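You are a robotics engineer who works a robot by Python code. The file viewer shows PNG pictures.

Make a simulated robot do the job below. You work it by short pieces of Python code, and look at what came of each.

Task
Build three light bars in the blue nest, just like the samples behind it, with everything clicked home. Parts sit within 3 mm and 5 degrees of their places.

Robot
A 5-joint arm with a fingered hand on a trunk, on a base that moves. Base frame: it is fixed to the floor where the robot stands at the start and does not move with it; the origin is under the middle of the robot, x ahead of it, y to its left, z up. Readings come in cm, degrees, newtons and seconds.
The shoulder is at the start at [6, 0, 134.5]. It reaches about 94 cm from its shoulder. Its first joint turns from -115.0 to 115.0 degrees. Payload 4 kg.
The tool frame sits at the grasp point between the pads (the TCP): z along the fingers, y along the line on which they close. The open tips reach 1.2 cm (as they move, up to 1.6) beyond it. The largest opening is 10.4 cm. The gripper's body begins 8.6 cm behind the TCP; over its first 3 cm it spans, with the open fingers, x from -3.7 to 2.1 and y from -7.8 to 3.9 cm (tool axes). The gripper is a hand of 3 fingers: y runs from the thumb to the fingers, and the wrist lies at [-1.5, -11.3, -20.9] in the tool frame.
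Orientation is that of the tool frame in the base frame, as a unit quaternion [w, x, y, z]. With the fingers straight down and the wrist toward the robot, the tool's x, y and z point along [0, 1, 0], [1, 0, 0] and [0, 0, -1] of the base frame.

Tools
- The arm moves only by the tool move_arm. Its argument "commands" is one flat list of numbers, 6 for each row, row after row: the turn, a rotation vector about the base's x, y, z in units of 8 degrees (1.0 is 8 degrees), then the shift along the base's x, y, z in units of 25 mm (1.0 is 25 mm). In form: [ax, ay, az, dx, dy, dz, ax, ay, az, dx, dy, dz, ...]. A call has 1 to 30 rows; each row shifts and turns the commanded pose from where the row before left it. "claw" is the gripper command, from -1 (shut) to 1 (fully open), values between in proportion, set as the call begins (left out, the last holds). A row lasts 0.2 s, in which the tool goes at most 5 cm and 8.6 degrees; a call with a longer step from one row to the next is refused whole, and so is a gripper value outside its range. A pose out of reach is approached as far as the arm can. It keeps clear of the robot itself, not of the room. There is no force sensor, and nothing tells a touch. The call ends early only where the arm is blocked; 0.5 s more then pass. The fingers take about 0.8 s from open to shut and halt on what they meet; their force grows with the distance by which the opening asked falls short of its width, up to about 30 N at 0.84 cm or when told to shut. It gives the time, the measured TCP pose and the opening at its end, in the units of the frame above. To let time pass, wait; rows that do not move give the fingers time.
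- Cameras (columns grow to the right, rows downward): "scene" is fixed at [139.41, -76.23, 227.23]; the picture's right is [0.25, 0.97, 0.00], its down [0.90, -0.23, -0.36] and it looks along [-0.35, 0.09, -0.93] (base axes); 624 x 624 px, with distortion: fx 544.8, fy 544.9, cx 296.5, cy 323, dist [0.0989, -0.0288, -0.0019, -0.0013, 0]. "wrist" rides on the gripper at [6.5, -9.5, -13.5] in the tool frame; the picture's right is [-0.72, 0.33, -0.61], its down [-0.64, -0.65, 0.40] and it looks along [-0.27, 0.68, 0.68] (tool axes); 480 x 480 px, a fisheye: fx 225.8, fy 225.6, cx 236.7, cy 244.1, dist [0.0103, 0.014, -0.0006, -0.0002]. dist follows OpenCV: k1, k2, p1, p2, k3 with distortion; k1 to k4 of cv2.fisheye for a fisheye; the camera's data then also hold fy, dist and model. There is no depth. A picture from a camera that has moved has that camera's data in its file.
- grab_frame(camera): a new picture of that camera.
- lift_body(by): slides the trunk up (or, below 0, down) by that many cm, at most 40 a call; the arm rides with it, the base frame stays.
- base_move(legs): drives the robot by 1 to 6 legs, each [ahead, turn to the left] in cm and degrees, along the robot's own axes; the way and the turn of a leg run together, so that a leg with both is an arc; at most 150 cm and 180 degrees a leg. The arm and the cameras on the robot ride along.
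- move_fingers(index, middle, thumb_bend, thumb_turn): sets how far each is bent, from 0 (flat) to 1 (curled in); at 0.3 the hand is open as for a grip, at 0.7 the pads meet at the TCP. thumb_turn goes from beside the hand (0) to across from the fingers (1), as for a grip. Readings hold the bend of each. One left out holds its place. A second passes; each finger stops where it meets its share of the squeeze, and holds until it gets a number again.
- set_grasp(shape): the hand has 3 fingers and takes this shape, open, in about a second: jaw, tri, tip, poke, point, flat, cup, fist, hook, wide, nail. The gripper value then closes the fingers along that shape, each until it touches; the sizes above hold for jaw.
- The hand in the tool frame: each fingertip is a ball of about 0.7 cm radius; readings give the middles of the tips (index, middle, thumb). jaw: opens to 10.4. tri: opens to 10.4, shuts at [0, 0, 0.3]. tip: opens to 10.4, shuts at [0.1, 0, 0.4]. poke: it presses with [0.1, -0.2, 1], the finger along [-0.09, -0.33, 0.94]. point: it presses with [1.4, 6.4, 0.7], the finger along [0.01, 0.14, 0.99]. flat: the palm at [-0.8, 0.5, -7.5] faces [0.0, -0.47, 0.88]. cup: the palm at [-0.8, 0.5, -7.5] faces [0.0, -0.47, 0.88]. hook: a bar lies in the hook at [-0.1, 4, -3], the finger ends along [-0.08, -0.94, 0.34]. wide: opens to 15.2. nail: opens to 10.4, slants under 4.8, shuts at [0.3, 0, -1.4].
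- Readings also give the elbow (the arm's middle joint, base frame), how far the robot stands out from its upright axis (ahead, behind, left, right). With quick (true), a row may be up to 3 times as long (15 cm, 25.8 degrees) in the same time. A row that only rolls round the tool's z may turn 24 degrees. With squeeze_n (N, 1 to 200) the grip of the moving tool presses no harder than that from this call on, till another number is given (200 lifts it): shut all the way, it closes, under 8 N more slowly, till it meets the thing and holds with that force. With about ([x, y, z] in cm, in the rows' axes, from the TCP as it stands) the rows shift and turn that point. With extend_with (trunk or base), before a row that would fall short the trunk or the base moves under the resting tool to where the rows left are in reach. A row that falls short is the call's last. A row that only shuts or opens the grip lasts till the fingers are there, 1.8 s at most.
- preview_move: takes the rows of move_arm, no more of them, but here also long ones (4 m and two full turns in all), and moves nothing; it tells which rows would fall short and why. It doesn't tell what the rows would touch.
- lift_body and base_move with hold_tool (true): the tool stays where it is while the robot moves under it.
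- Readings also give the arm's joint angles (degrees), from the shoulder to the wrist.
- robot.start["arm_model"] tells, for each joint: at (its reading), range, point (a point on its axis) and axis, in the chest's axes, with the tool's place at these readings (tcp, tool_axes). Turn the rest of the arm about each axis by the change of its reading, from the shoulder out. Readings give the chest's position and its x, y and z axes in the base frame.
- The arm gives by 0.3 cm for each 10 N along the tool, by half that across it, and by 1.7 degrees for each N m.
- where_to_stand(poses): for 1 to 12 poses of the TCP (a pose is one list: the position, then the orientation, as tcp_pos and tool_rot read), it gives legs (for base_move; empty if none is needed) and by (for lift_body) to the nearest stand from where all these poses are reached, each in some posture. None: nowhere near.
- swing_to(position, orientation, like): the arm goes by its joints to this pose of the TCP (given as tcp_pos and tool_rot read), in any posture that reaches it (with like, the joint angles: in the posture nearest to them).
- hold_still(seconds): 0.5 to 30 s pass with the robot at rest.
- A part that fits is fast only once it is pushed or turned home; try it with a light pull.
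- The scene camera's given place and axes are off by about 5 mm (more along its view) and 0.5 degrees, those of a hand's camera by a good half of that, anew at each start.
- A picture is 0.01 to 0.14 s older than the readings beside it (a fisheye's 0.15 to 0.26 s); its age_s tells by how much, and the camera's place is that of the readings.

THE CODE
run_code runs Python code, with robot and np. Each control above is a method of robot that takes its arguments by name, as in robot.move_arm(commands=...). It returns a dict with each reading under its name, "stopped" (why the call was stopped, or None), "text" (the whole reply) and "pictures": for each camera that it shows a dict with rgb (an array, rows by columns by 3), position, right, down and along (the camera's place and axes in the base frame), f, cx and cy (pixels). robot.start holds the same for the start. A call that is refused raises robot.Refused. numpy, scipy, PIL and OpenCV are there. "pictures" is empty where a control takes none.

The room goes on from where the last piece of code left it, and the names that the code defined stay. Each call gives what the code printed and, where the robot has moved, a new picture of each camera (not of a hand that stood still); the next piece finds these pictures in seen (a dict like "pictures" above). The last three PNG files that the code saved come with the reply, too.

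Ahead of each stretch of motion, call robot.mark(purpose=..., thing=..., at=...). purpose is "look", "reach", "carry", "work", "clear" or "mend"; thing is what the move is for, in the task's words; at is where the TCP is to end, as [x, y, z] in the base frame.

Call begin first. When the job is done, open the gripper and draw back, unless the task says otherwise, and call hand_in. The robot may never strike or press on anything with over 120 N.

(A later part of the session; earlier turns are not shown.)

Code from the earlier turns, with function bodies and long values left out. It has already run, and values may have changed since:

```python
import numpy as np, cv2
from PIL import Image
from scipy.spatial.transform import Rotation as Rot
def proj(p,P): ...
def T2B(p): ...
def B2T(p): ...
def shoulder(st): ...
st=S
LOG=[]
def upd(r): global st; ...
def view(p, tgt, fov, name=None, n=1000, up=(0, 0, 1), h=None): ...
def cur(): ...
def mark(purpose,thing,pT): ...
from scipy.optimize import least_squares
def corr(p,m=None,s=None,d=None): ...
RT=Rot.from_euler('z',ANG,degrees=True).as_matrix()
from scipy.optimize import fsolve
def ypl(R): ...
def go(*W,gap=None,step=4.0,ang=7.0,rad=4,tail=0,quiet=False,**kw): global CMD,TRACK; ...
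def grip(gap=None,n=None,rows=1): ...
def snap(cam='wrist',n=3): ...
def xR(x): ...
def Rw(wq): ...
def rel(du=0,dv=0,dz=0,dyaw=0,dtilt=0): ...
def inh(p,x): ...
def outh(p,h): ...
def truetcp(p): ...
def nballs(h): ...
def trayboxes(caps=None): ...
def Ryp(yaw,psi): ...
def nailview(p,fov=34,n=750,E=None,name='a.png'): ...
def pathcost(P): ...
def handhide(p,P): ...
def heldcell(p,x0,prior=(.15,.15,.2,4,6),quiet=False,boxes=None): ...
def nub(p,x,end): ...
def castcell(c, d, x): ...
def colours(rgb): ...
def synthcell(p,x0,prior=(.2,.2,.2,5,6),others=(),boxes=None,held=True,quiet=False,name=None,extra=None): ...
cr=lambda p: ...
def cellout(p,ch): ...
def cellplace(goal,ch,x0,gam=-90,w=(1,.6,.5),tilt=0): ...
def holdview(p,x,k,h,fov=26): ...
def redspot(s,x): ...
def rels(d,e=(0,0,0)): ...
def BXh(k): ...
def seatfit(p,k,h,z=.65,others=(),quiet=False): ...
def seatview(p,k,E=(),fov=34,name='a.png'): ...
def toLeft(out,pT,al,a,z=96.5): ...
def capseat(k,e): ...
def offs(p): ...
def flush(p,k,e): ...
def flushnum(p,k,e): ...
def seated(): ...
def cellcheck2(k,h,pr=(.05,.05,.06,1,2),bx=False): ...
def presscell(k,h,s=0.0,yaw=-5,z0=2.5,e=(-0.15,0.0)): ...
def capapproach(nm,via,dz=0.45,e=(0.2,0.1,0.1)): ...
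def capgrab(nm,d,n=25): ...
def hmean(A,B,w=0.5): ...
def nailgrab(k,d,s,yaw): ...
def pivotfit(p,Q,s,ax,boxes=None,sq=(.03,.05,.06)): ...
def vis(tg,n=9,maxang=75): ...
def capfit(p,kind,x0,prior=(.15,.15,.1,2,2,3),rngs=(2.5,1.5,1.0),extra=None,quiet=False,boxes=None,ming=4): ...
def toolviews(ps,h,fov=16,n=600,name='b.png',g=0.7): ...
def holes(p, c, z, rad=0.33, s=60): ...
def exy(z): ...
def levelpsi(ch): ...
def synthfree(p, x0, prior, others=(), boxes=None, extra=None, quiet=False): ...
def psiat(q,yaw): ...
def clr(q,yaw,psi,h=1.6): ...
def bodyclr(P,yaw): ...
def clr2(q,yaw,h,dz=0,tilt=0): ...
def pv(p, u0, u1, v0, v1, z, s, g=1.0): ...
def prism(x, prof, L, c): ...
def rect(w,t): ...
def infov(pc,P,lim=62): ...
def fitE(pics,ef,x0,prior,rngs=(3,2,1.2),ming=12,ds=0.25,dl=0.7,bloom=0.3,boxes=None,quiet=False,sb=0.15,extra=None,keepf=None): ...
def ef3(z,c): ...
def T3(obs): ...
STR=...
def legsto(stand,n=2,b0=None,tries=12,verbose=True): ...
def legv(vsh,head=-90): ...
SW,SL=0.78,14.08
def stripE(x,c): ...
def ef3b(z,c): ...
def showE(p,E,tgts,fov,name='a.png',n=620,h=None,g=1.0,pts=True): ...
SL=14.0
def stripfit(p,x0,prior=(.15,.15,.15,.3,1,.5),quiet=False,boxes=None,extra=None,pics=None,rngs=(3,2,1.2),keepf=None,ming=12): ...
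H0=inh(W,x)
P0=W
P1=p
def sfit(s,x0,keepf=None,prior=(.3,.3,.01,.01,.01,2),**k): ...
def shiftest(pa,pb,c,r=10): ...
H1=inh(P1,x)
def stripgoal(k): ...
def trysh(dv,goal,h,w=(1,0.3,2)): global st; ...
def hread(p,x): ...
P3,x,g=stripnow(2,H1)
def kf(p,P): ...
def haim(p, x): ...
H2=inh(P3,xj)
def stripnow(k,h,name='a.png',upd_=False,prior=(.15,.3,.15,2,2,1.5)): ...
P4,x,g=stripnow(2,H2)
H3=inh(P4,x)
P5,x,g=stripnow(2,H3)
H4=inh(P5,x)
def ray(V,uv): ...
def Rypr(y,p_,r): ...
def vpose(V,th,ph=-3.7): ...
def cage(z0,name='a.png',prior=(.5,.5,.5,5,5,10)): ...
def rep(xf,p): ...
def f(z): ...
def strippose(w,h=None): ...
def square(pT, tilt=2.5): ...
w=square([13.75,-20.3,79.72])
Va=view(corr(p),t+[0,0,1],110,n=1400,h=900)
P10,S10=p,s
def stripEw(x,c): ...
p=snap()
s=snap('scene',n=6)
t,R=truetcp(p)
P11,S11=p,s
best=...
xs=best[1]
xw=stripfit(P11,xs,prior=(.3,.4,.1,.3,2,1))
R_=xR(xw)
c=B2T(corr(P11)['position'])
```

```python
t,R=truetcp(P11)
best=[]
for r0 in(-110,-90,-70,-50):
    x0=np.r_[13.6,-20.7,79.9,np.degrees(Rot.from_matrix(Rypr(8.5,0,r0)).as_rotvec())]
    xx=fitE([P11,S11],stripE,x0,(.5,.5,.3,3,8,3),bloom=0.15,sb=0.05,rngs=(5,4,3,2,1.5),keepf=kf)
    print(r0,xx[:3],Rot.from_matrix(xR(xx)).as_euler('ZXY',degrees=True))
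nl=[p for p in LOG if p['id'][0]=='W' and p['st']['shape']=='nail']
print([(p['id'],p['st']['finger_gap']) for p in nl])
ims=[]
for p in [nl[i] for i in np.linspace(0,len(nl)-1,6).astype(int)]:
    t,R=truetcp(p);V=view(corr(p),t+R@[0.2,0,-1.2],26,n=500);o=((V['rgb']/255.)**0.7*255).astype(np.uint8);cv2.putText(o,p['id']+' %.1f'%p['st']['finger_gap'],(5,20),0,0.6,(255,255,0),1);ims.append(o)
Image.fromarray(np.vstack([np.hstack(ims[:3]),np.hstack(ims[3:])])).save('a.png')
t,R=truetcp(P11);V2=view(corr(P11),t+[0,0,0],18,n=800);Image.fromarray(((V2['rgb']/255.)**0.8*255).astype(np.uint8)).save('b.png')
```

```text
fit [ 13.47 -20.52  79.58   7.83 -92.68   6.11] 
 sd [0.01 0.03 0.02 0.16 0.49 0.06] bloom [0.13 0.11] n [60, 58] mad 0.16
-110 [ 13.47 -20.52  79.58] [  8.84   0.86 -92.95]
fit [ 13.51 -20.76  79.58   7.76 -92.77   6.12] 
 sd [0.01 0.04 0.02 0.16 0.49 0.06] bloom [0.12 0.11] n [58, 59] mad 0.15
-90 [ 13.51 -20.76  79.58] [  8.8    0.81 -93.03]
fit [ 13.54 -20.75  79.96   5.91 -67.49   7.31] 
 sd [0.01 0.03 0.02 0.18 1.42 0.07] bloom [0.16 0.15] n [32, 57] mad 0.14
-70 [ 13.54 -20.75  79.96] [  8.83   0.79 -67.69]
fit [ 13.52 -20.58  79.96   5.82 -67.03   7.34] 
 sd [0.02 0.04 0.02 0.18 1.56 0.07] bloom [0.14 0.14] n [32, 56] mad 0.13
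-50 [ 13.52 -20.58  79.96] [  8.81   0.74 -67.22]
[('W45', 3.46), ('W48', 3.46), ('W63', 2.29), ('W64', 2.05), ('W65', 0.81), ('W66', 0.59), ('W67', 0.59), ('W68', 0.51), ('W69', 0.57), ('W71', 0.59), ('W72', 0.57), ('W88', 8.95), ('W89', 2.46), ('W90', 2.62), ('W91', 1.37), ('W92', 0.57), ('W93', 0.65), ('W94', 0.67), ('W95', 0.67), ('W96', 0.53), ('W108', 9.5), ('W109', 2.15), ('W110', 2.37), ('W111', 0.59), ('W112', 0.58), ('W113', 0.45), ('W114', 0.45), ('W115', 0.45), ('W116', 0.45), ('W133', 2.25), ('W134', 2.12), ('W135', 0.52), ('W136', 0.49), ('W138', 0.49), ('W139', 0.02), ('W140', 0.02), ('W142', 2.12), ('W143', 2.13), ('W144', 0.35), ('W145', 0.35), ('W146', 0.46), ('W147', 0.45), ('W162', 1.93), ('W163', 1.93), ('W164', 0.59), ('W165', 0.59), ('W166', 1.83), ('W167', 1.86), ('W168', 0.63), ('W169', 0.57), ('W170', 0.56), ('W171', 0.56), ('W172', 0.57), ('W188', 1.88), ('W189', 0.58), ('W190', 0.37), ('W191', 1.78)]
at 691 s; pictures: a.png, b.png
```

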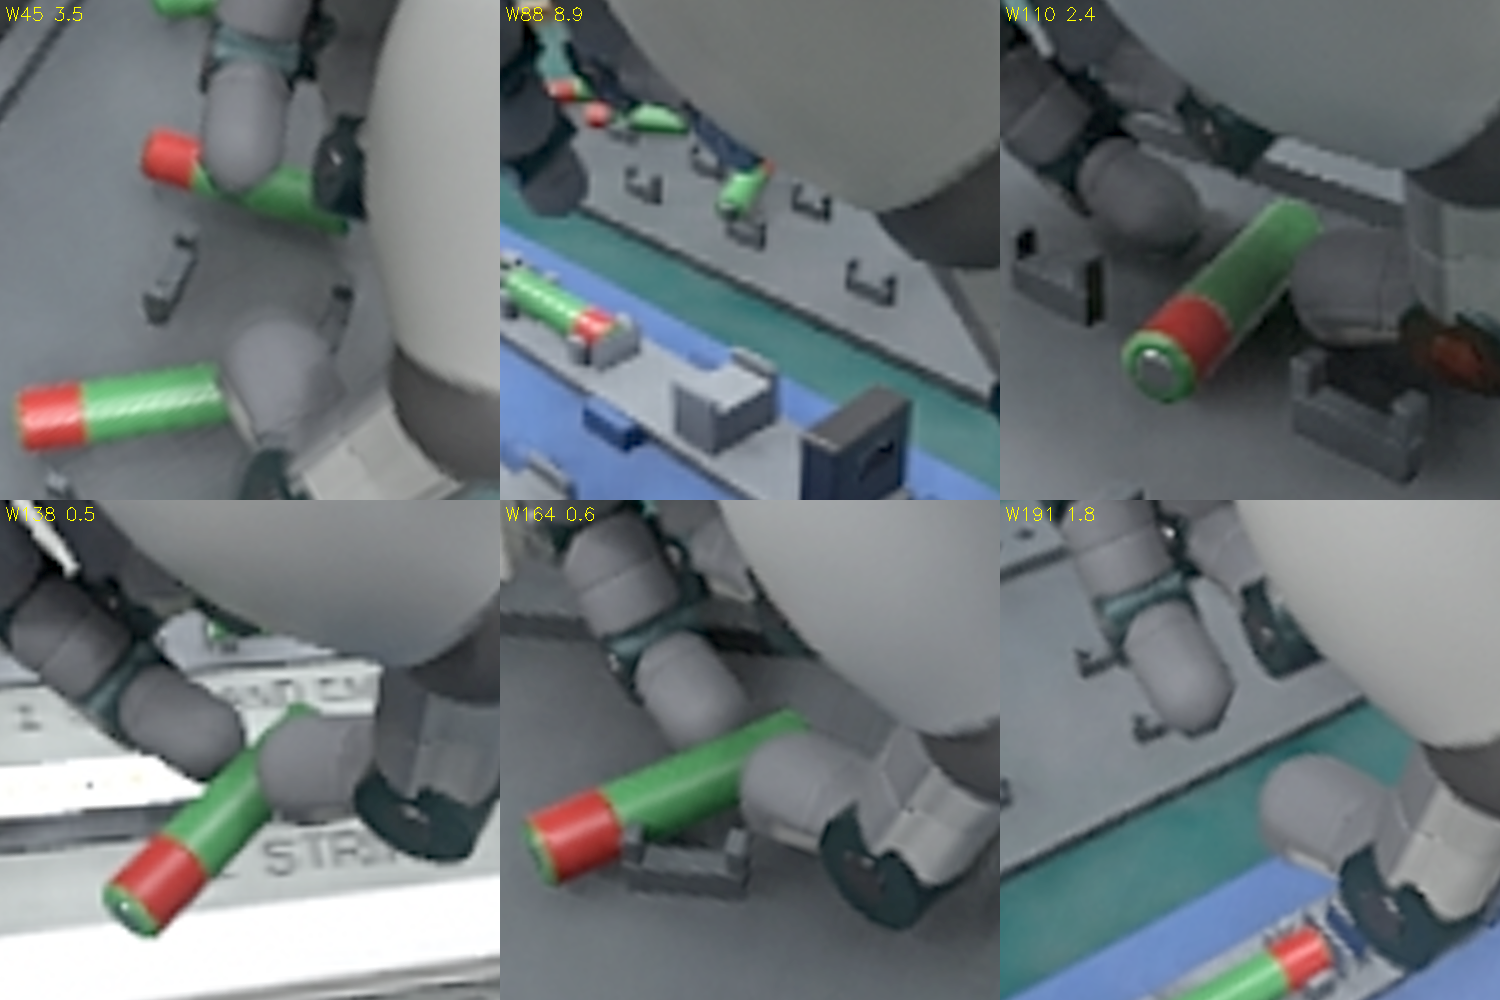

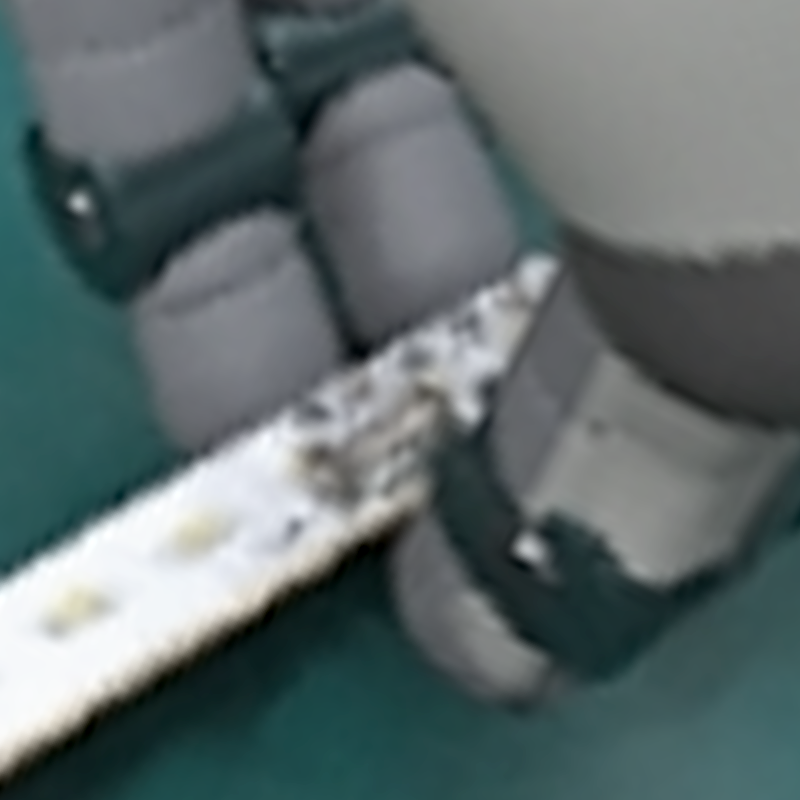

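```python
print(P11.get('age_s'),S11.get('age_s'))
upd(robot.hold_still(seconds=0.5));print(st['clock'],st['fingertips'],st['finger_gap'],st['bend'])
p=snap();s=snap('scene',n=6);t,R=truetcp(p);P12,S12=p,s
Image.fromarray(pv(s,0,32,-38,-2,79.2,24)).save('b.png')
Va=view(corr(p),t+[0,0,1],110,n=1400,h=900);Image.fromarray(Va['rgb']).save('a.png')
V2=view(corr(p),t+[0,0,0],22,n=800);Image.fromarray(((V2['rgb']/255.)**0.8*255).astype(np.uint8)).save('c.png')
```

```text
0.202 0.073
691.6 [[0.47, 0.64, 0.37], [-1.09, 1.0, 0.31], [0.15, -0.71, 0.2]] 0.75 [0.71, 0.69, 0.68, 1.0]
at 692 s; pictures: scene, wrist, b.png, a.png, c.png
```

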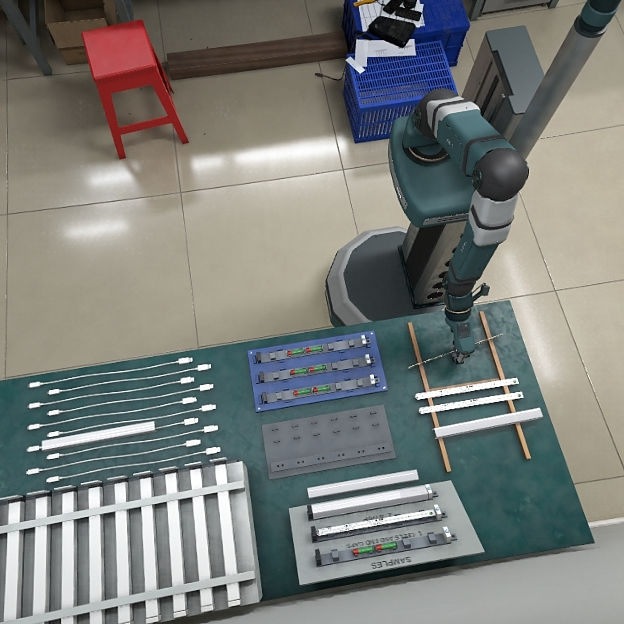

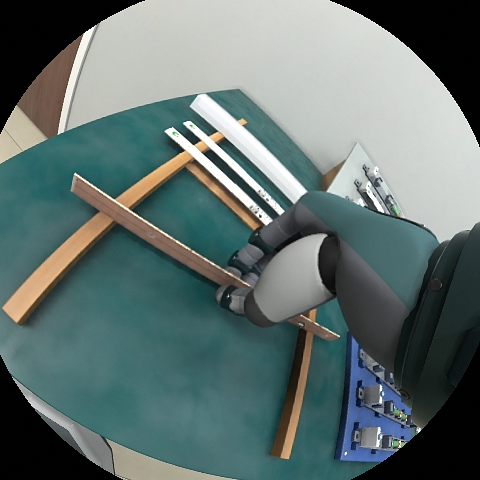

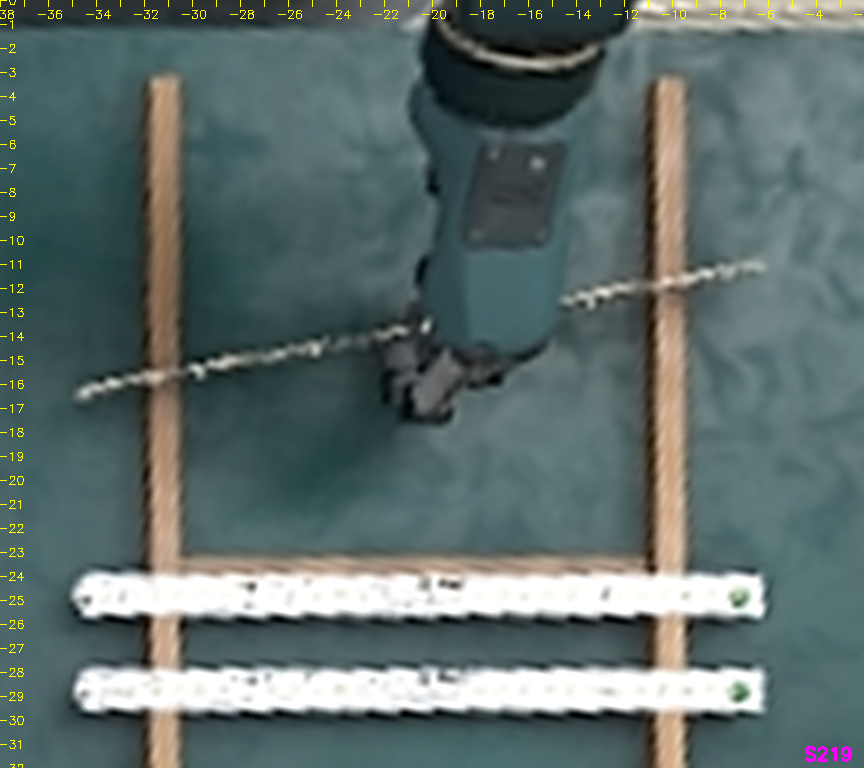

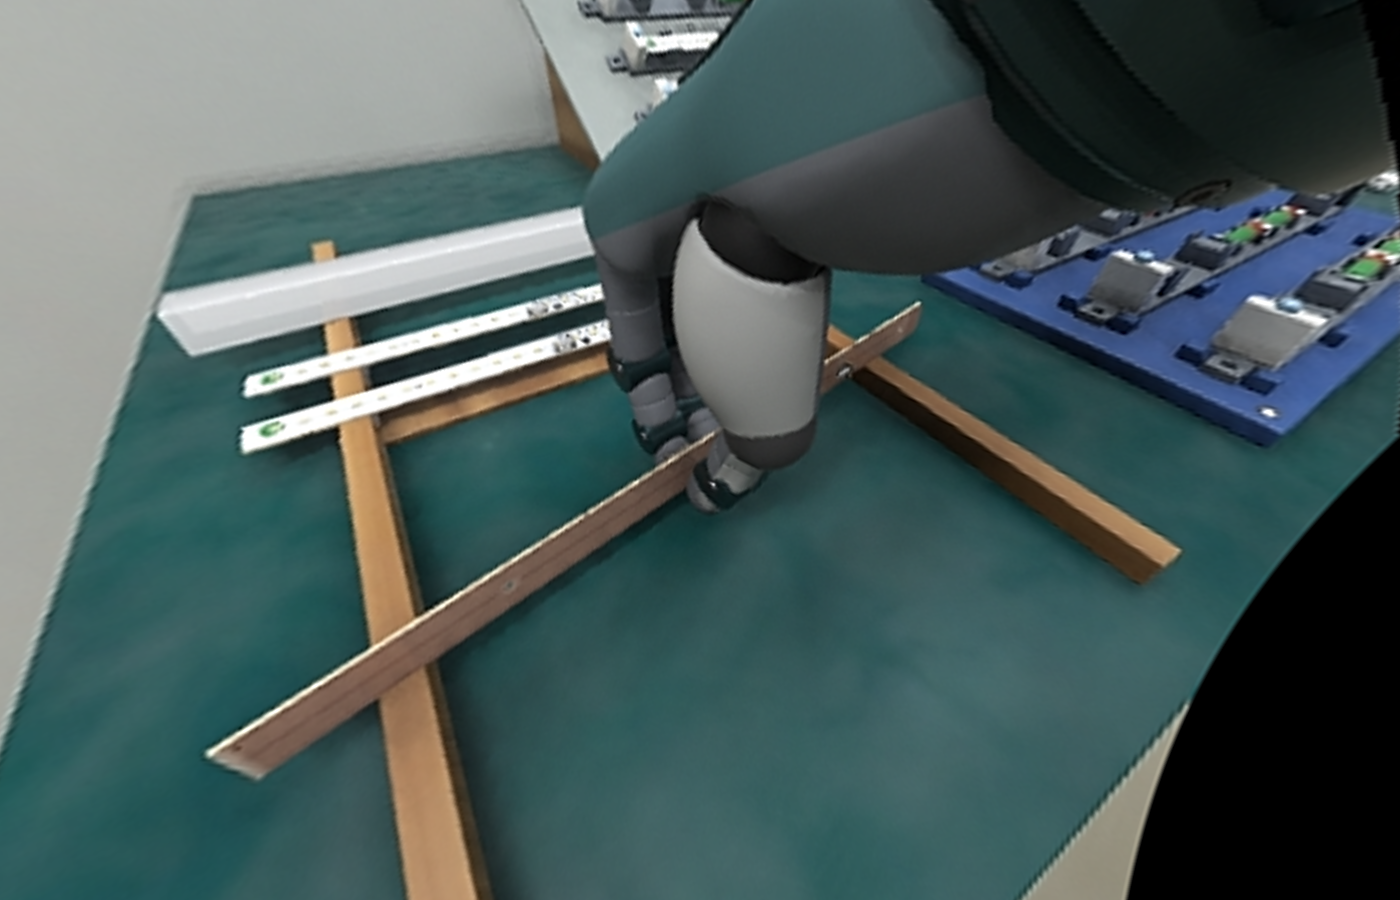

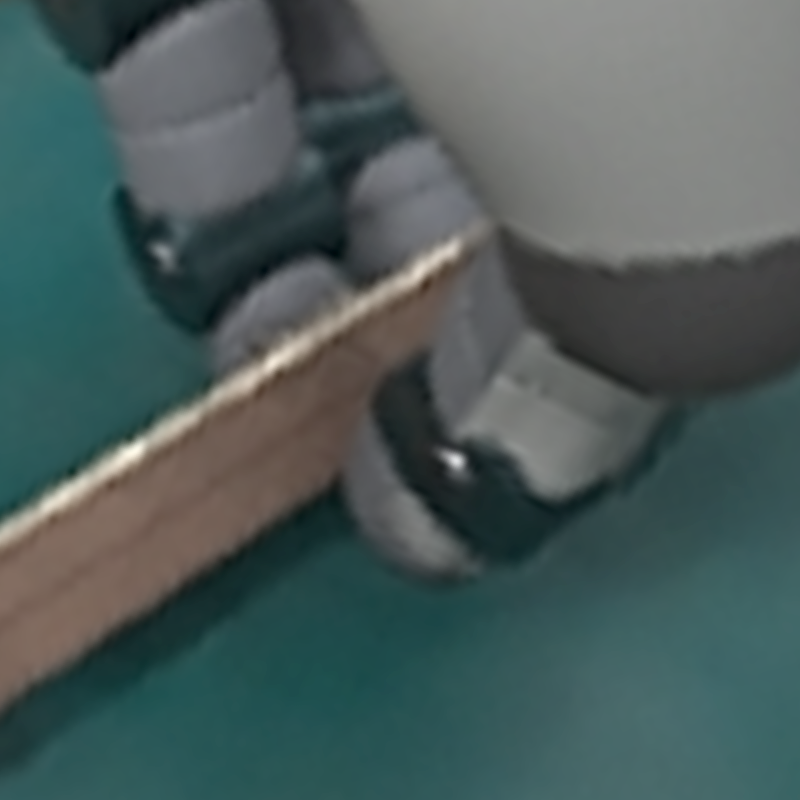

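```python
x0=np.r_[13.6,-20.7,79.9,np.degrees(Rot.from_matrix(Rypr(10,0,107)).as_rotvec())]
t,R=truetcp(P12);Va=view(corr(P12),t+[0,0,1],110,n=1400,h=900)
obs=[(Va,(208,754),(-SW,SL)),(Va,(259,777),(SW,SL)),(Va,(920,303),(-SW,-SL)),(Va,(919,329),(SW,-SL))]
lines=[(Va,(500,568),-SW),(Va,(700,440),-SW),(Va,(500,617),SW),(Va,(680,492),SW)]
f0=f
def f2(z):
    R_=Rypr(*z[3:]);r=list(f0(z))
    for b,q in((SL,(11.0,-6.3)),(-SL,(16.35,-34.7))):
        P=z[:3]+R_@[0,b,0];r+=[(proj(corr(S12),T2B(P))-proj(corr(S12),T2B([*q,79.2])))@[0.25,1]*8]
    return np.array(r)
r=least_squares(f2,[13.6,-20.7,79.9,10,0,107]);print(r.x,r.fun.round(1))
z=r.x;R_=Rypr(*z[3:]);xf=np.r_[z[:3],np.degrees(Rot.from_matrix(R_).as_rotvec())];rep(xf,P12);HF=inh(P12,xf)
for h,p in((H0,P0),(H1,P1),(H2,P3),(H3,P4),(H4,P5)):
    f_=np.array(p['st']['fingertips']);ym=((f_[0,1]+f_[1,1])/2+f_[2,1])/2;zm=((f_[0,2]+f_[1,2])/2+f_[2,2])/2
    print(p['id'],'strip in hand',h[0],'tips mid y,z %.2f %.2f'%(ym,zm),'strip z if centred %.2f'%(h[0][2]+(ym-h[0][1])*13.9/9.5))
```

```text
[ 13.76 -20.6   80.03  10.64  -0.4   98.2 ] [ 1.7 -1.6  0.4  2.1 -1.5 -2.  -6.1  2.2  0.4 -0.1  2.3  1.  -1.5 -5.6]
centre [ 13.76 -20.6   80.03] yaw,pitch,roll [10.64 -0.4  98.2 ]
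[[16.45, -34.33, 80.9], [13.87, -20.58, 80.81], [11.29, -6.82, 80.71]]
[[16.24, -34.39, 79.36], [13.65, -20.63, 79.26], [11.07, -6.87, 79.16]]
in tool [-0.36  0.15 -0.43] 
 [[-0.04  0.98  0.17]
 [-0.19 -0.18  0.97]
 [ 0.98  0.    0.19]]
edge in tool [-0.34  0.29 -1.19]
edge in tool [-0.39  0.    0.34]
W194 strip in hand [-0.17  0.01  0.44] tips mid y,z -0.06 0.34 strip z if centred 0.33
W196 strip in hand [-0.18 -0.01  0.42] tips mid y,z -0.06 0.34 strip z if centred 0.35
W199 strip in hand [-0.25 -0.03  0.41] tips mid y,z -0.13 0.35 strip z if centred 0.26
W201 strip in hand [-0.23 -0.05  0.4 ] tips mid y,z -0.13 0.35 strip z if centred 0.27
W203 strip in hand [-0.26 -0.07  0.41] tips mid y,z -0.13 0.35 strip z if centred 0.32
at 692 s; pictures: none, as the robot has not moved
```

```python
VT=np.array([-0.39,0,0.34]);pr,Rr=cur();V0=B2T(pr)+RT.T@Rr@VT;print(V0)
w=vpose(V0+[0,0,0.25],67,-1.5);print(np.round(w,2),strippose(w))
mark('mend','LED strip',w)
go(vpose(V0+[0,0,0.2],50,-0.5),w,step=1,ang=6,rad=0.3,tail=1)
grip(1.5,rows=2)
p=snap();s=snap('scene',n=6);t,R=truetcp(p)
Va=view(corr(p),t+[0,0,1],110,n=1400,h=900);Image.fromarray(Va['rgb']).save('a.png')
Image.fromarray(pv(s,0,32,-38,-2,79.2,24)).save('b.png')
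```

```text
[ 13.65 -20.57  79.24]
[ 13.48 -20.19  79.79  67.    -1.5 ] (array([ 13.4 , -20.56,  80.23]), array([ 8.9, -3.8, 71.1]), [np.float64(80.43), np.float64(80.14), np.float64(79.49), np.float64(78.84), np.float64(78.56)])
t 693.3 tcp [ 13.47 -20.17  79.76] yaw,tilt,lean [-0.79 30.21  1.86] gap 0.68 rows 7 err [-0.01  0.02 -0.03] rot [ 0.23 -0.23 -0.07]
t 694.4 tcp [ 13.48 -20.17  79.76] [-0.67 30.12  1.74] gap 1.42 bend [0.68, 0.66, 0.65, 1.0] tips [[0.54, 1.12, 0.31], [-1.13, 1.26, 0.32], [0.09, -1.04, 0.23]]
at 694 s; pictures: scene, wrist, a.png, b.png
```

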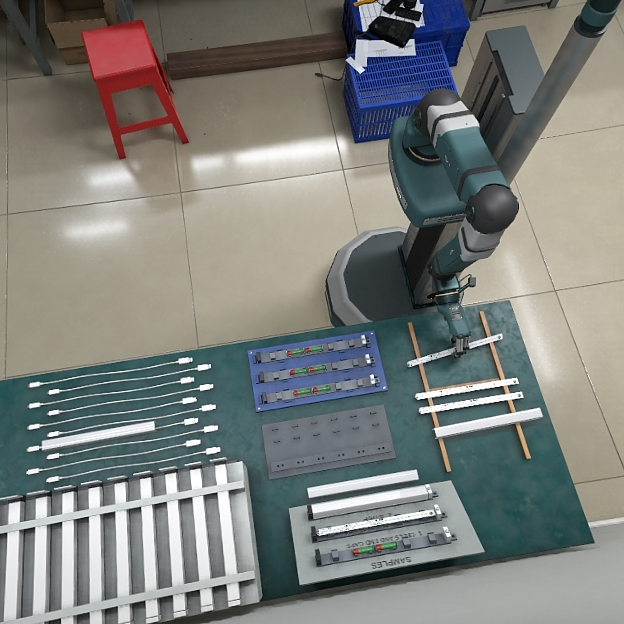

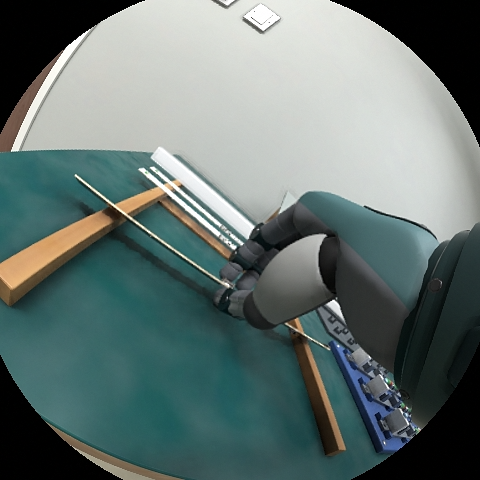

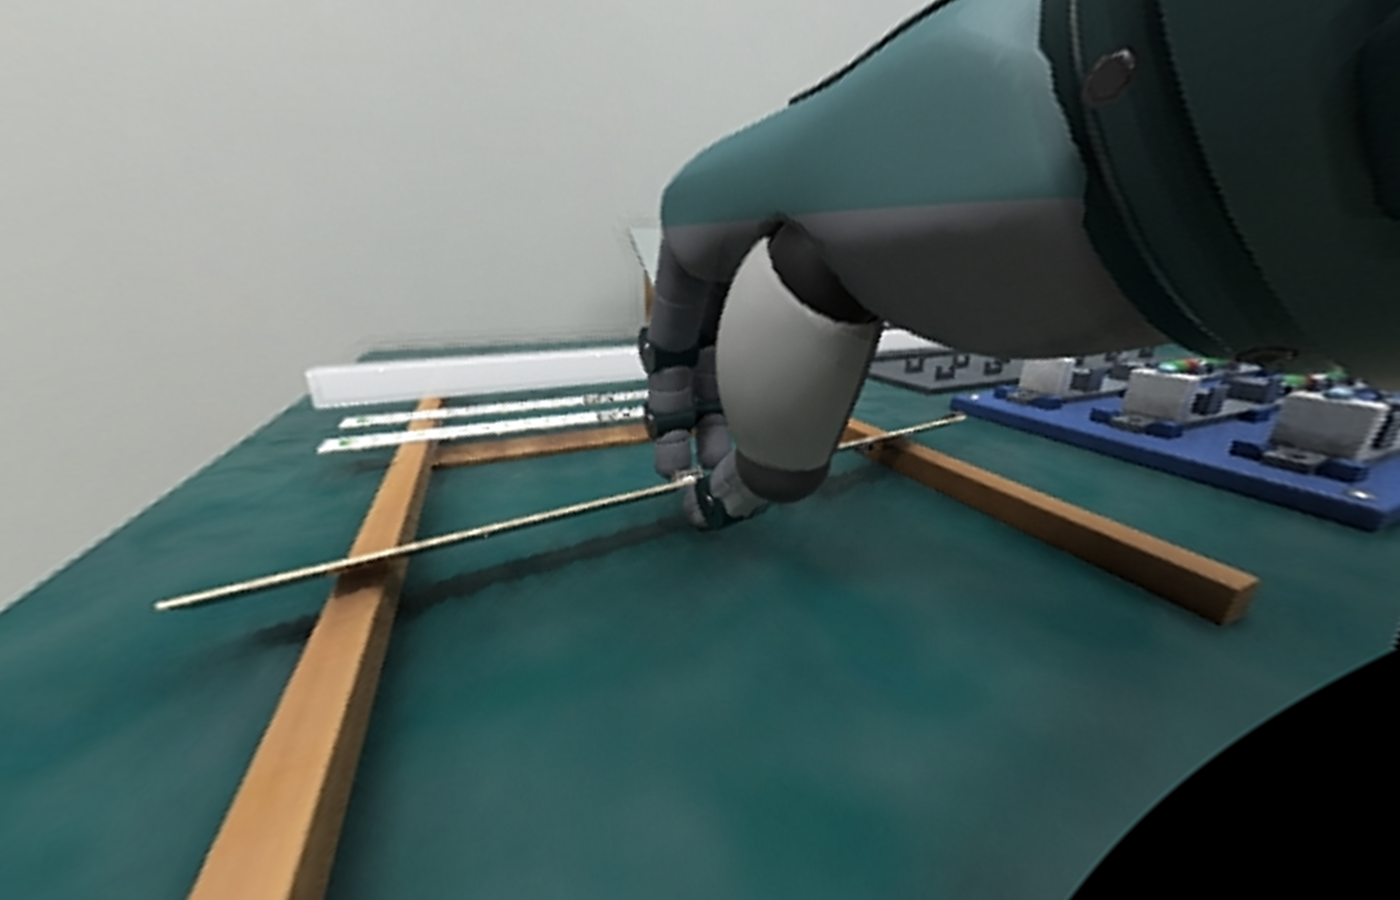

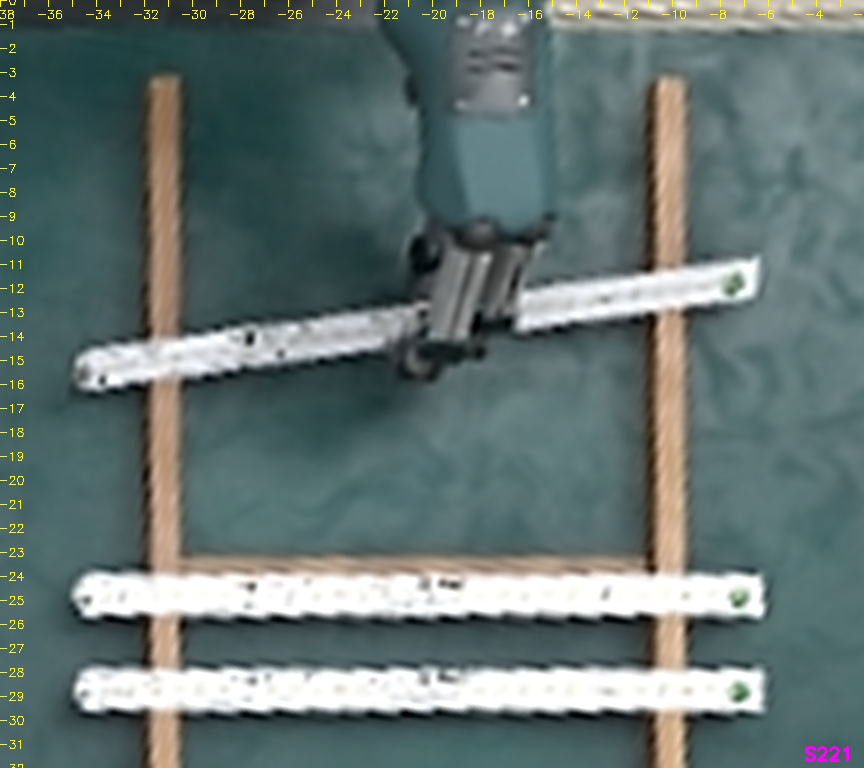

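```python
w=square([13.45,-20.3,79.88],3.3);print(np.round(w,2),ypl(RT@Rw(w)))
go([13.4,-20.25,80.0,55,-0.8],w,gap=2.5,step=0.8,ang=6,rad=0.5,tail=2)
def railcheck(x0,name='a.png',prior=(.3,.4,.03,.1,.3,1)):
    p=snap();s=snap('scene',n=6);t,R=truetcp(p)
    xs=sfit(s,np.array(x0,float),keepf=kf,prior=(.3,.3,.01,.01,.01,3))
    xw=stripfit(p,xs,prior=prior);R_=xR(xw);c=B2T(corr(p)['position'])
    print('tcp',t,'tips',[np.round(t+R@f_,2).tolist() for f_ in st['fingertips']],'hand',ypl(RT@R))
    showE(p,stripE(xw,c),[xw[:3]+R_@[0,11,0],xw[:3],xw[:3]+R_@[0,-11,0]],[30,20,22],n=500,name=name)
    return p,s,xw
P13,S13,xw=railcheck([13.4,-20.6,79.18,0,0,8])
```

```text
[ 13.45 -20.3   79.88  40.3    0.  ] [ 0.77  3.3  -0.  ]
t 696.2 tcp [ 13.54 -20.4   79.86] yaw,tilt,lean [0.62 3.4  0.14] gap 2.42 rows 8 err [ 0.09 -0.1  -0.02] rot [ 0.14 -0.1  -0.14]
fit [ 13.46 -20.6   79.18  -0.    -0.     7.76] 
 sd [0.01 0.05 0.01 0.01 0.01 0.07] bloom [0.16] n [100] mad 0.08
fit [ 13.46 -20.55  79.18  -0.     0.04   7.75] 
 sd [0.02 0.02 0.03 0.1  0.29 0.08] bloom [0.09] n [72] mad 0.07
tcp [ 13.44 -20.35  79.8 ] tips [[15.31, -19.8, 79.51], [15.35, -21.45, 79.54], [11.35, -20.39, 79.35]] hand [0.57 3.37 0.15]
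at 696 s; pictures: scene, wrist, a.png
```

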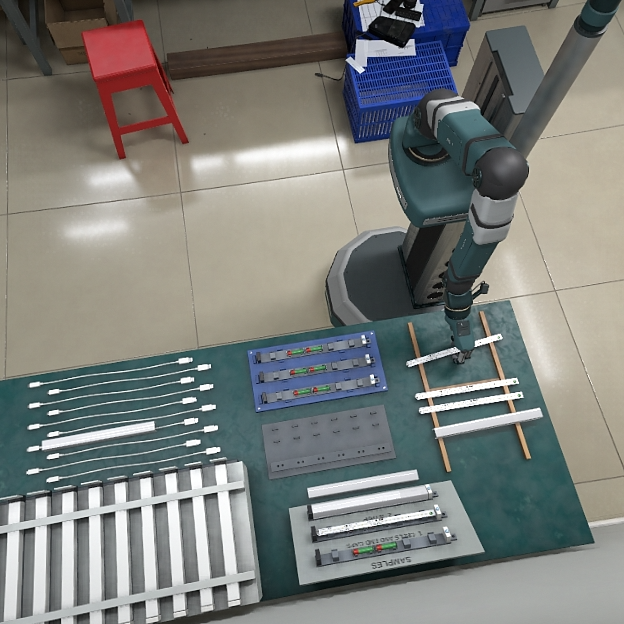

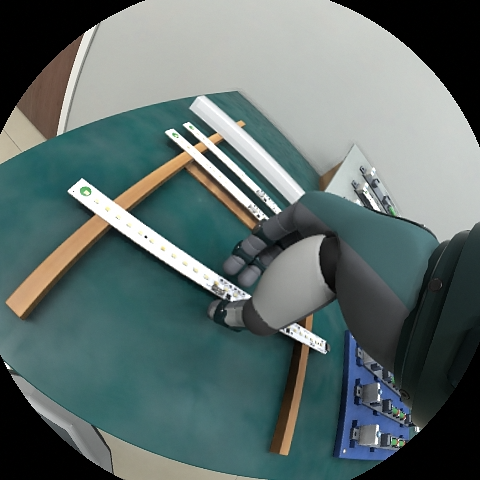

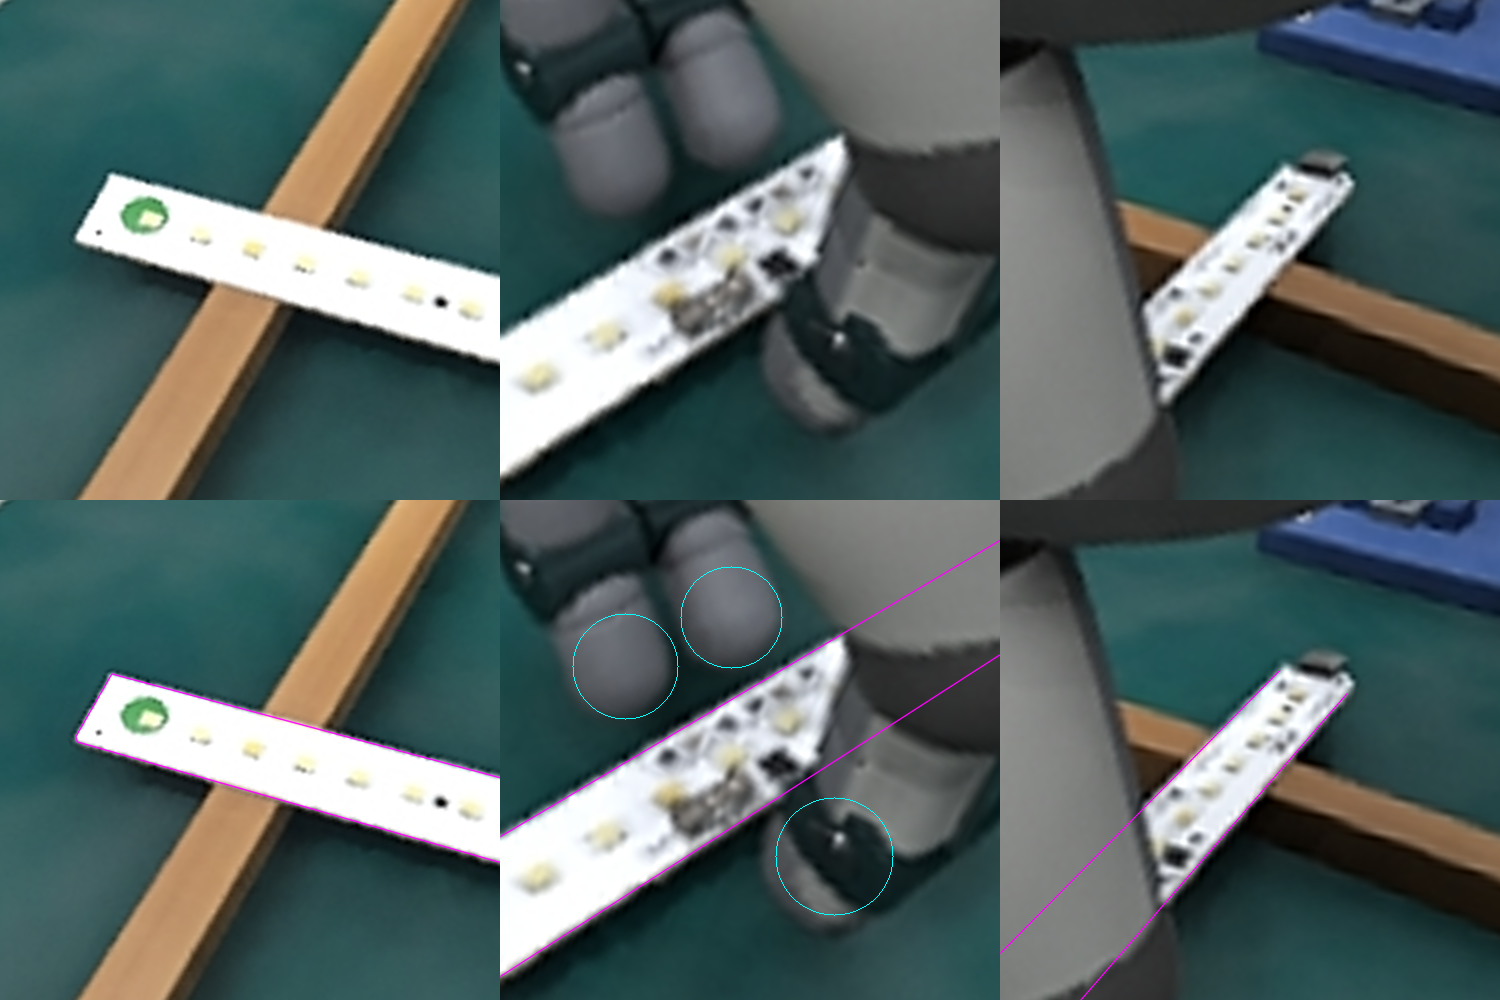

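```python
grip(1.25,n=8,rows=5)
P14,S14,xw=railcheck([13.45,-20.6,79.18,0,0,2],prior=(.3,.4,.05,.3,3,1))
```

```text
t 698.1 tcp [ 13.54 -20.4   79.91] [0.63 3.49 0.06] gap 1.39 bend [0.67, 0.65, 0.65, 1.0] tips [[0.59, 1.15, 0.35], [-1.05, 1.47, 0.32], [0.02, -1.37, 0.19]]
fit [ 13.58 -20.57  79.18   0.     0.     3.27] 
 sd [0.01 0.05 0.01 0.01 0.01 0.07] bloom [0.14] n [101] mad 0.06
fit [ 13.49 -20.58  79.18   0.08   1.17   3.35] 
 sd [0.04 0.05 0.05 0.26 1.15 0.21] bloom [0.12] n [68] mad 0.10
tcp [ 13.44 -20.34  79.84] tips [[14.61, -19.74, 79.56], [14.94, -21.38, 79.61], [12.09, -20.34, 79.57]] hand [0.58 3.43 0.14]
at 698 s; pictures: scene, wrist, a.png
```

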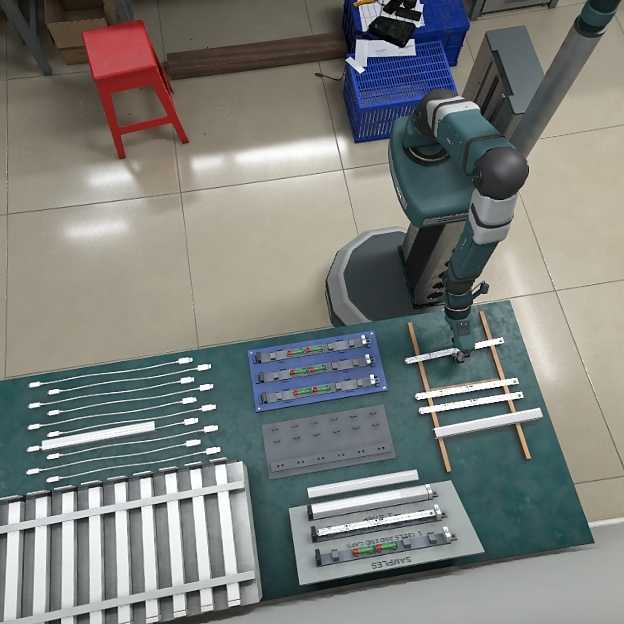

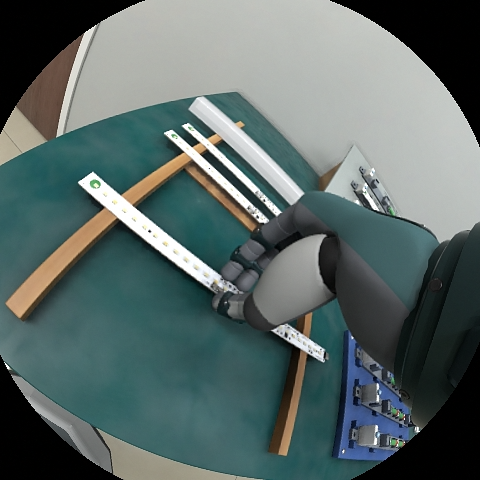

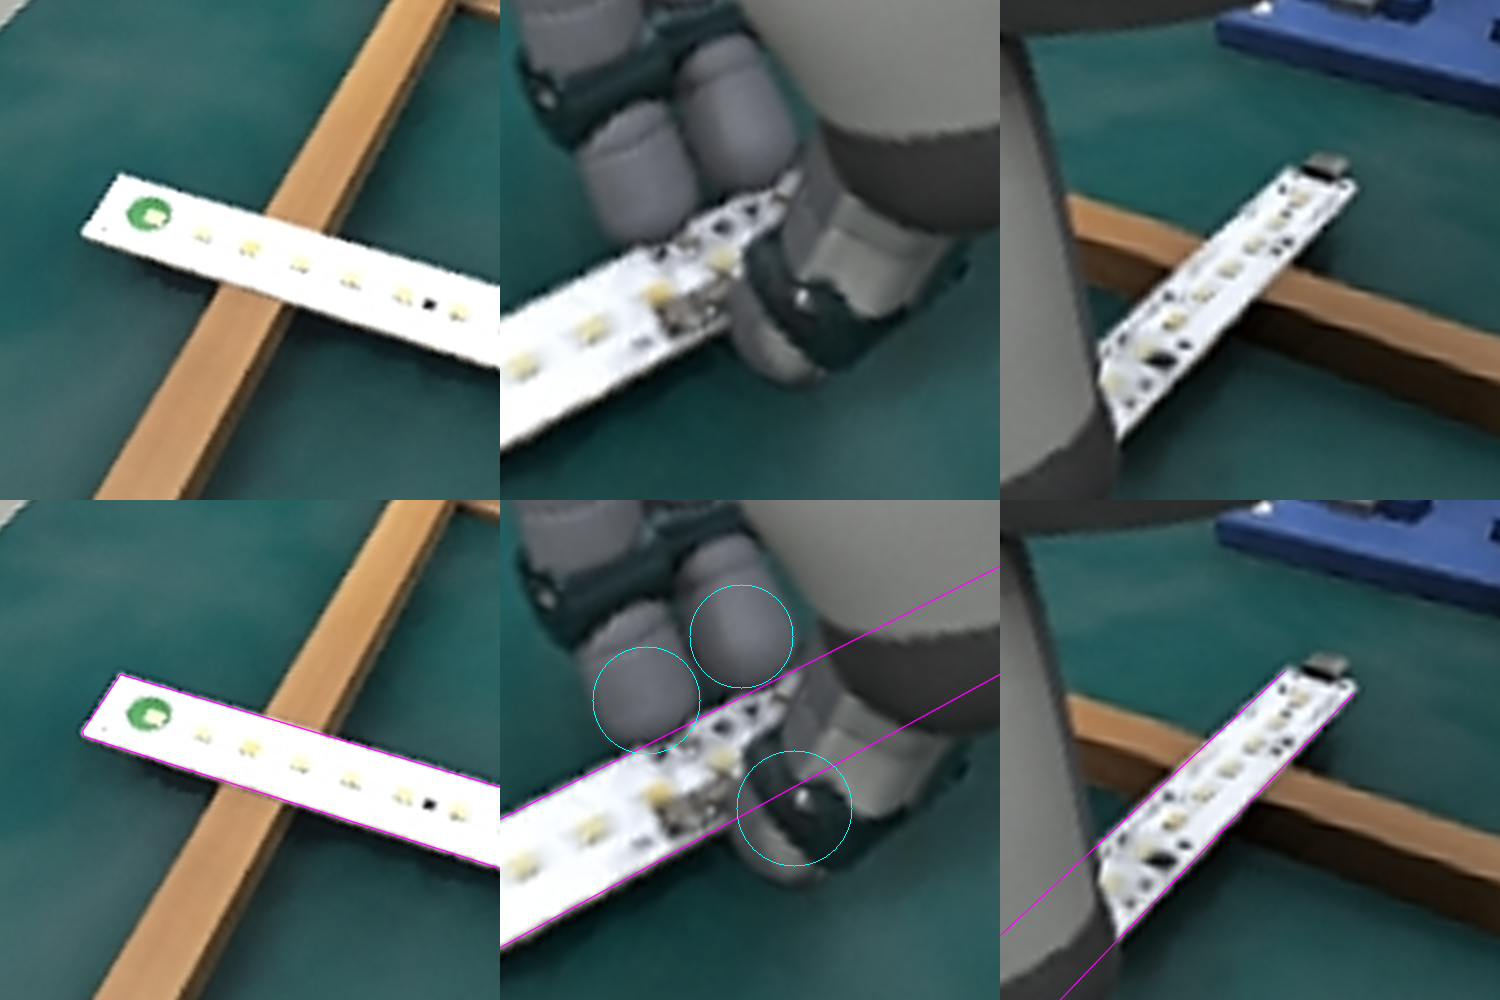

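```python
go(rel(du=0.05,dz=-0.17),gap=1.9,tail=2)
grip(1.15,n=8,rows=5)
P15,S15,xw=railcheck([13.5,-20.6,79.18,0,0,2],prior=(.3,.4,.05,.3,3,1))
print(inh(P15,xw)[0])
```

```text
t 699.2 tcp [ 13.45 -20.55  79.68] yaw,tilt,lean [0.63 3.49 0.06] gap 1.77 rows 3 err [-0.07 -0.26 -0.03] rot [ 0.06 -0.19 -0.14]
t 700.8 tcp [ 13.45 -20.54  79.69] [0.63 3.49 0.06] gap 1.44 bend [0.65, 0.65, 0.65, 1.0] tips [[0.54, 1.41, 0.48], [-1.11, 1.37, 0.46], [-0.01, -1.28, 0.17]]
fit [ 13.68 -20.59  79.18  -0.     0.    -0.04] 
 sd [0.01 0.05 0.01 0.01 0.01 0.08] bloom [0.17] n [100] mad 0.11
fit [ 13.78 -20.5   79.18   0.06   0.75   0.08] 
 sd [0.04 0.05 0.05 0.26 1.1  0.22] bloom [0.13] n [67] mad 0.08
tcp [ 13.51 -20.38  79.83] tips [[14.94, -19.82, 79.44], [14.91, -21.47, 79.45], [12.24, -20.4, 79.58]] hand [0.59 3.52 0.05]
[-0.13  0.24  0.66]
at 701 s; pictures: scene, wrist, a.png
```

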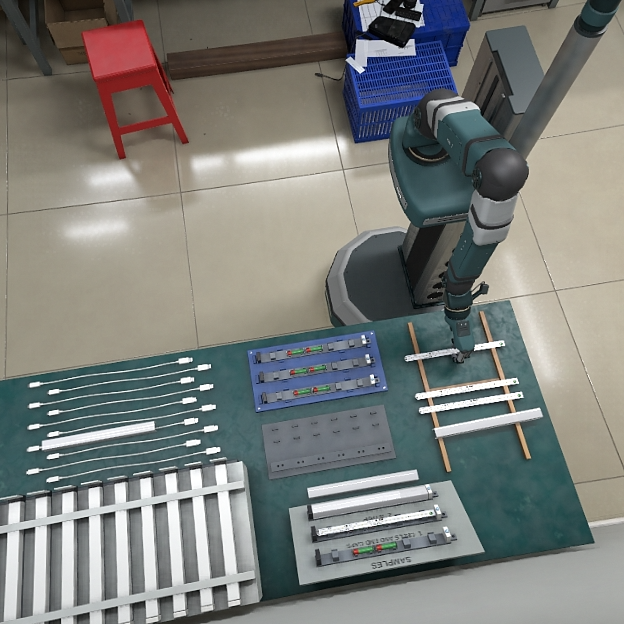

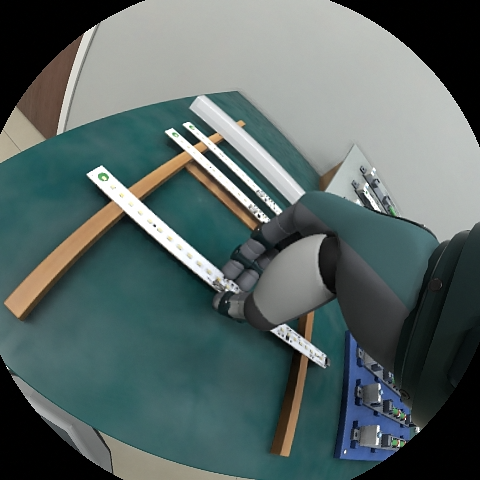

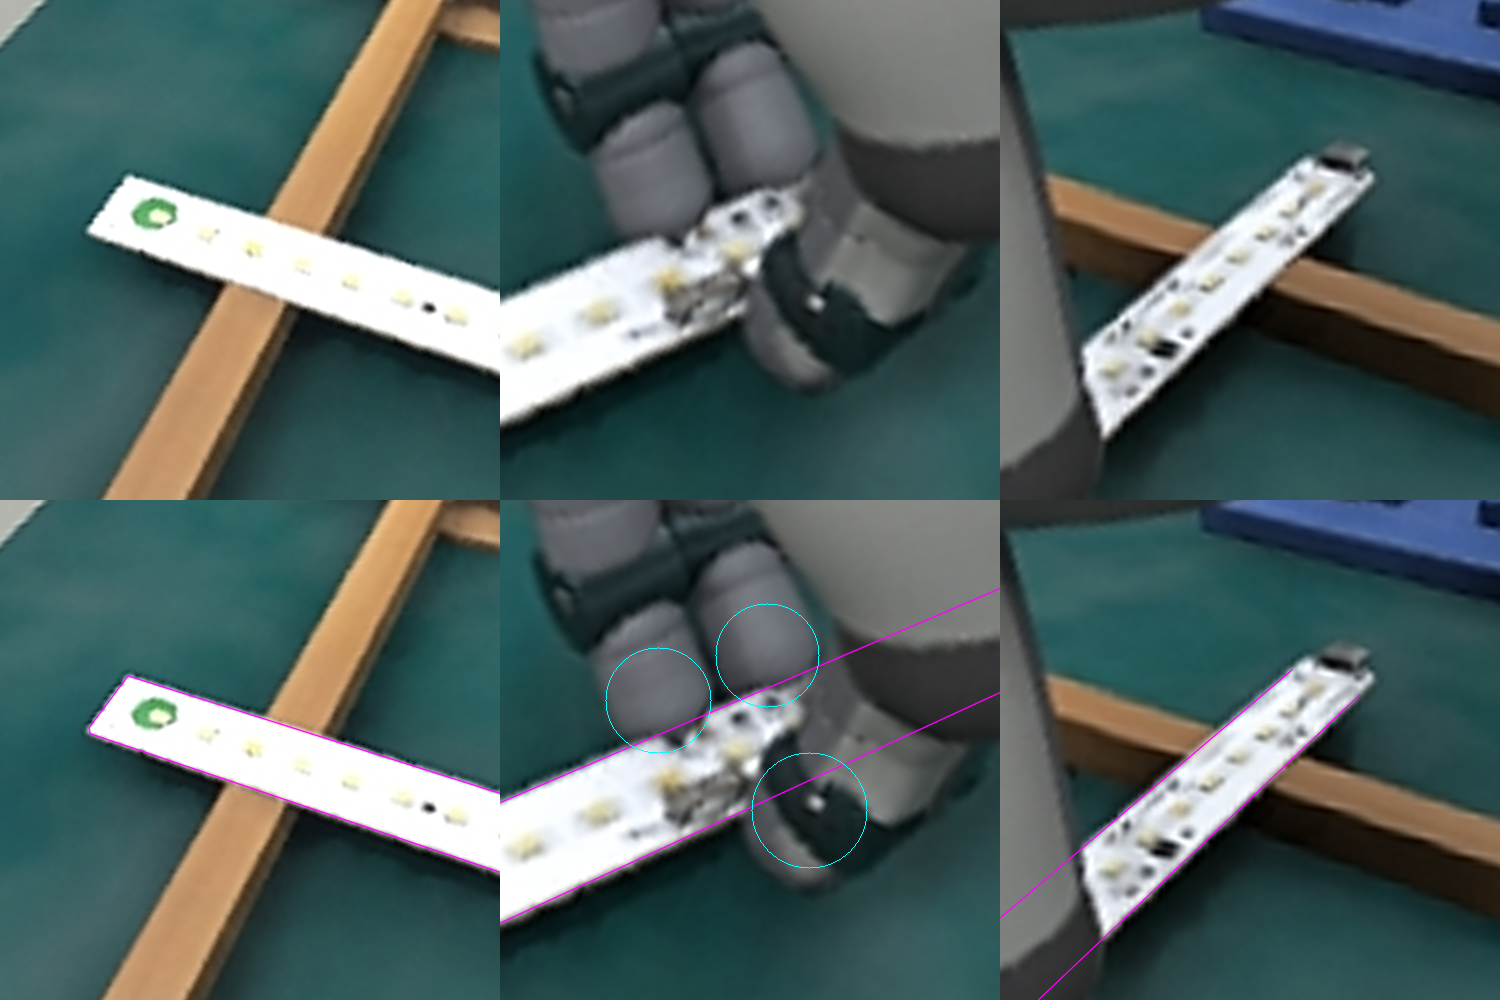

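```python
mark('carry','LED strip',[18.41,-60.3,81.6])
Ha=inh(P15,xw)
go(rel(dz=1.2),rel(du=4.85,dz=4.0),step=1.2,rad=1.0,tail=2)
def held(h,name='a.png'):
    p=snap();s=snap('scene',n=6);x0=outh(p,h)
    xw=stripfit(p,x0,prior=(.15,.3,.2,2,3,1.5),quiet=True)
    x=fitE([p,s],stripE,xw,(.15,.3,.2,2,3,1.5),bloom=0.15,sb=0.1,rngs=(2,1.5,1.2),keepf=kf)
    h2=inh(p,x);print('pred',x0,'\nin hand',h2[0],'ray inv %.2f'%(h2[0][2]-1.46*h2[0][1]),'turned',np.degrees(Rot.from_matrix(xR(x)@xR(x0).T).as_rotvec()),'tips',st['fingertips'])
    R_=xR(x);showE(p,stripE(x,B2T(corr(p)['position'])),[x[:3]+R_@[0,11,0],x[:3],x[:3]+R_@[0,-11,0]],[30,20,22],n=500,name=name)
    return p,x,h2
P16,x,Hb=held(Ha)
sv=B2T(shoulder(st))[1]
for vs in(-60,-61,-61.5,-62,-62.5,-63,-64):
    q,e=trysh(vs-sv,stripgoal(2),Hb);print(vs,np.round(q,2),e)
```

```text
t 702.9 tcp [ 18.52 -20.31  83.86] yaw,tilt,lean [0.63 3.49 0.06] gap 1.12 rows 9 err [ 0.15 -0.03  0.16] rot [ 0.1  -0.19 -0.14]
fit [ 18.78 -20.59  83.22  -1.92  -0.35  -1.5 ] 
 sd [0.03 0.3  0.04 0.36 2.7  0.24] bloom [0.17 0.17] n [13, 21] mad 0.27
pred [ 18.56 -20.57  83.11   0.18   0.85  -0.  ] 
in hand [-0.15  0.47  0.57] ray inv -0.12 turned [-2.12 -1.19 -1.48] tips [[0.65, 1.24, 0.34], [-1.07, 1.3, 0.41], [0.03, -1.24, 0.28]]
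-60 [ 17.94 -22.7   81.19  37.61   3.62] [-4.38  2.44 -0.81]
-61 [ 17.92 -21.7   81.19  38.81   2.53] [-3.72  1.23 -0.7 ]
-61.5 [ 17.92 -21.21  81.18  39.31   1.97] [-3.38  0.72 -0.64]
-62 [ 17.91 -20.71  81.18  39.73   1.42] [-3.02  0.3  -0.58]
-62.5 [ 17.91 -20.21  81.18  40.08   0.87] [-2.66 -0.04 -0.51]
-63 [ 17.91 -19.72  81.18  40.35   0.31] [-2.29 -0.3  -0.45]
-64 [ 17.91 -18.73  81.18  40.64  -0.81] [-1.56 -0.57 -0.3 ]
at 703 s; pictures: scene, wrist, a.png
```

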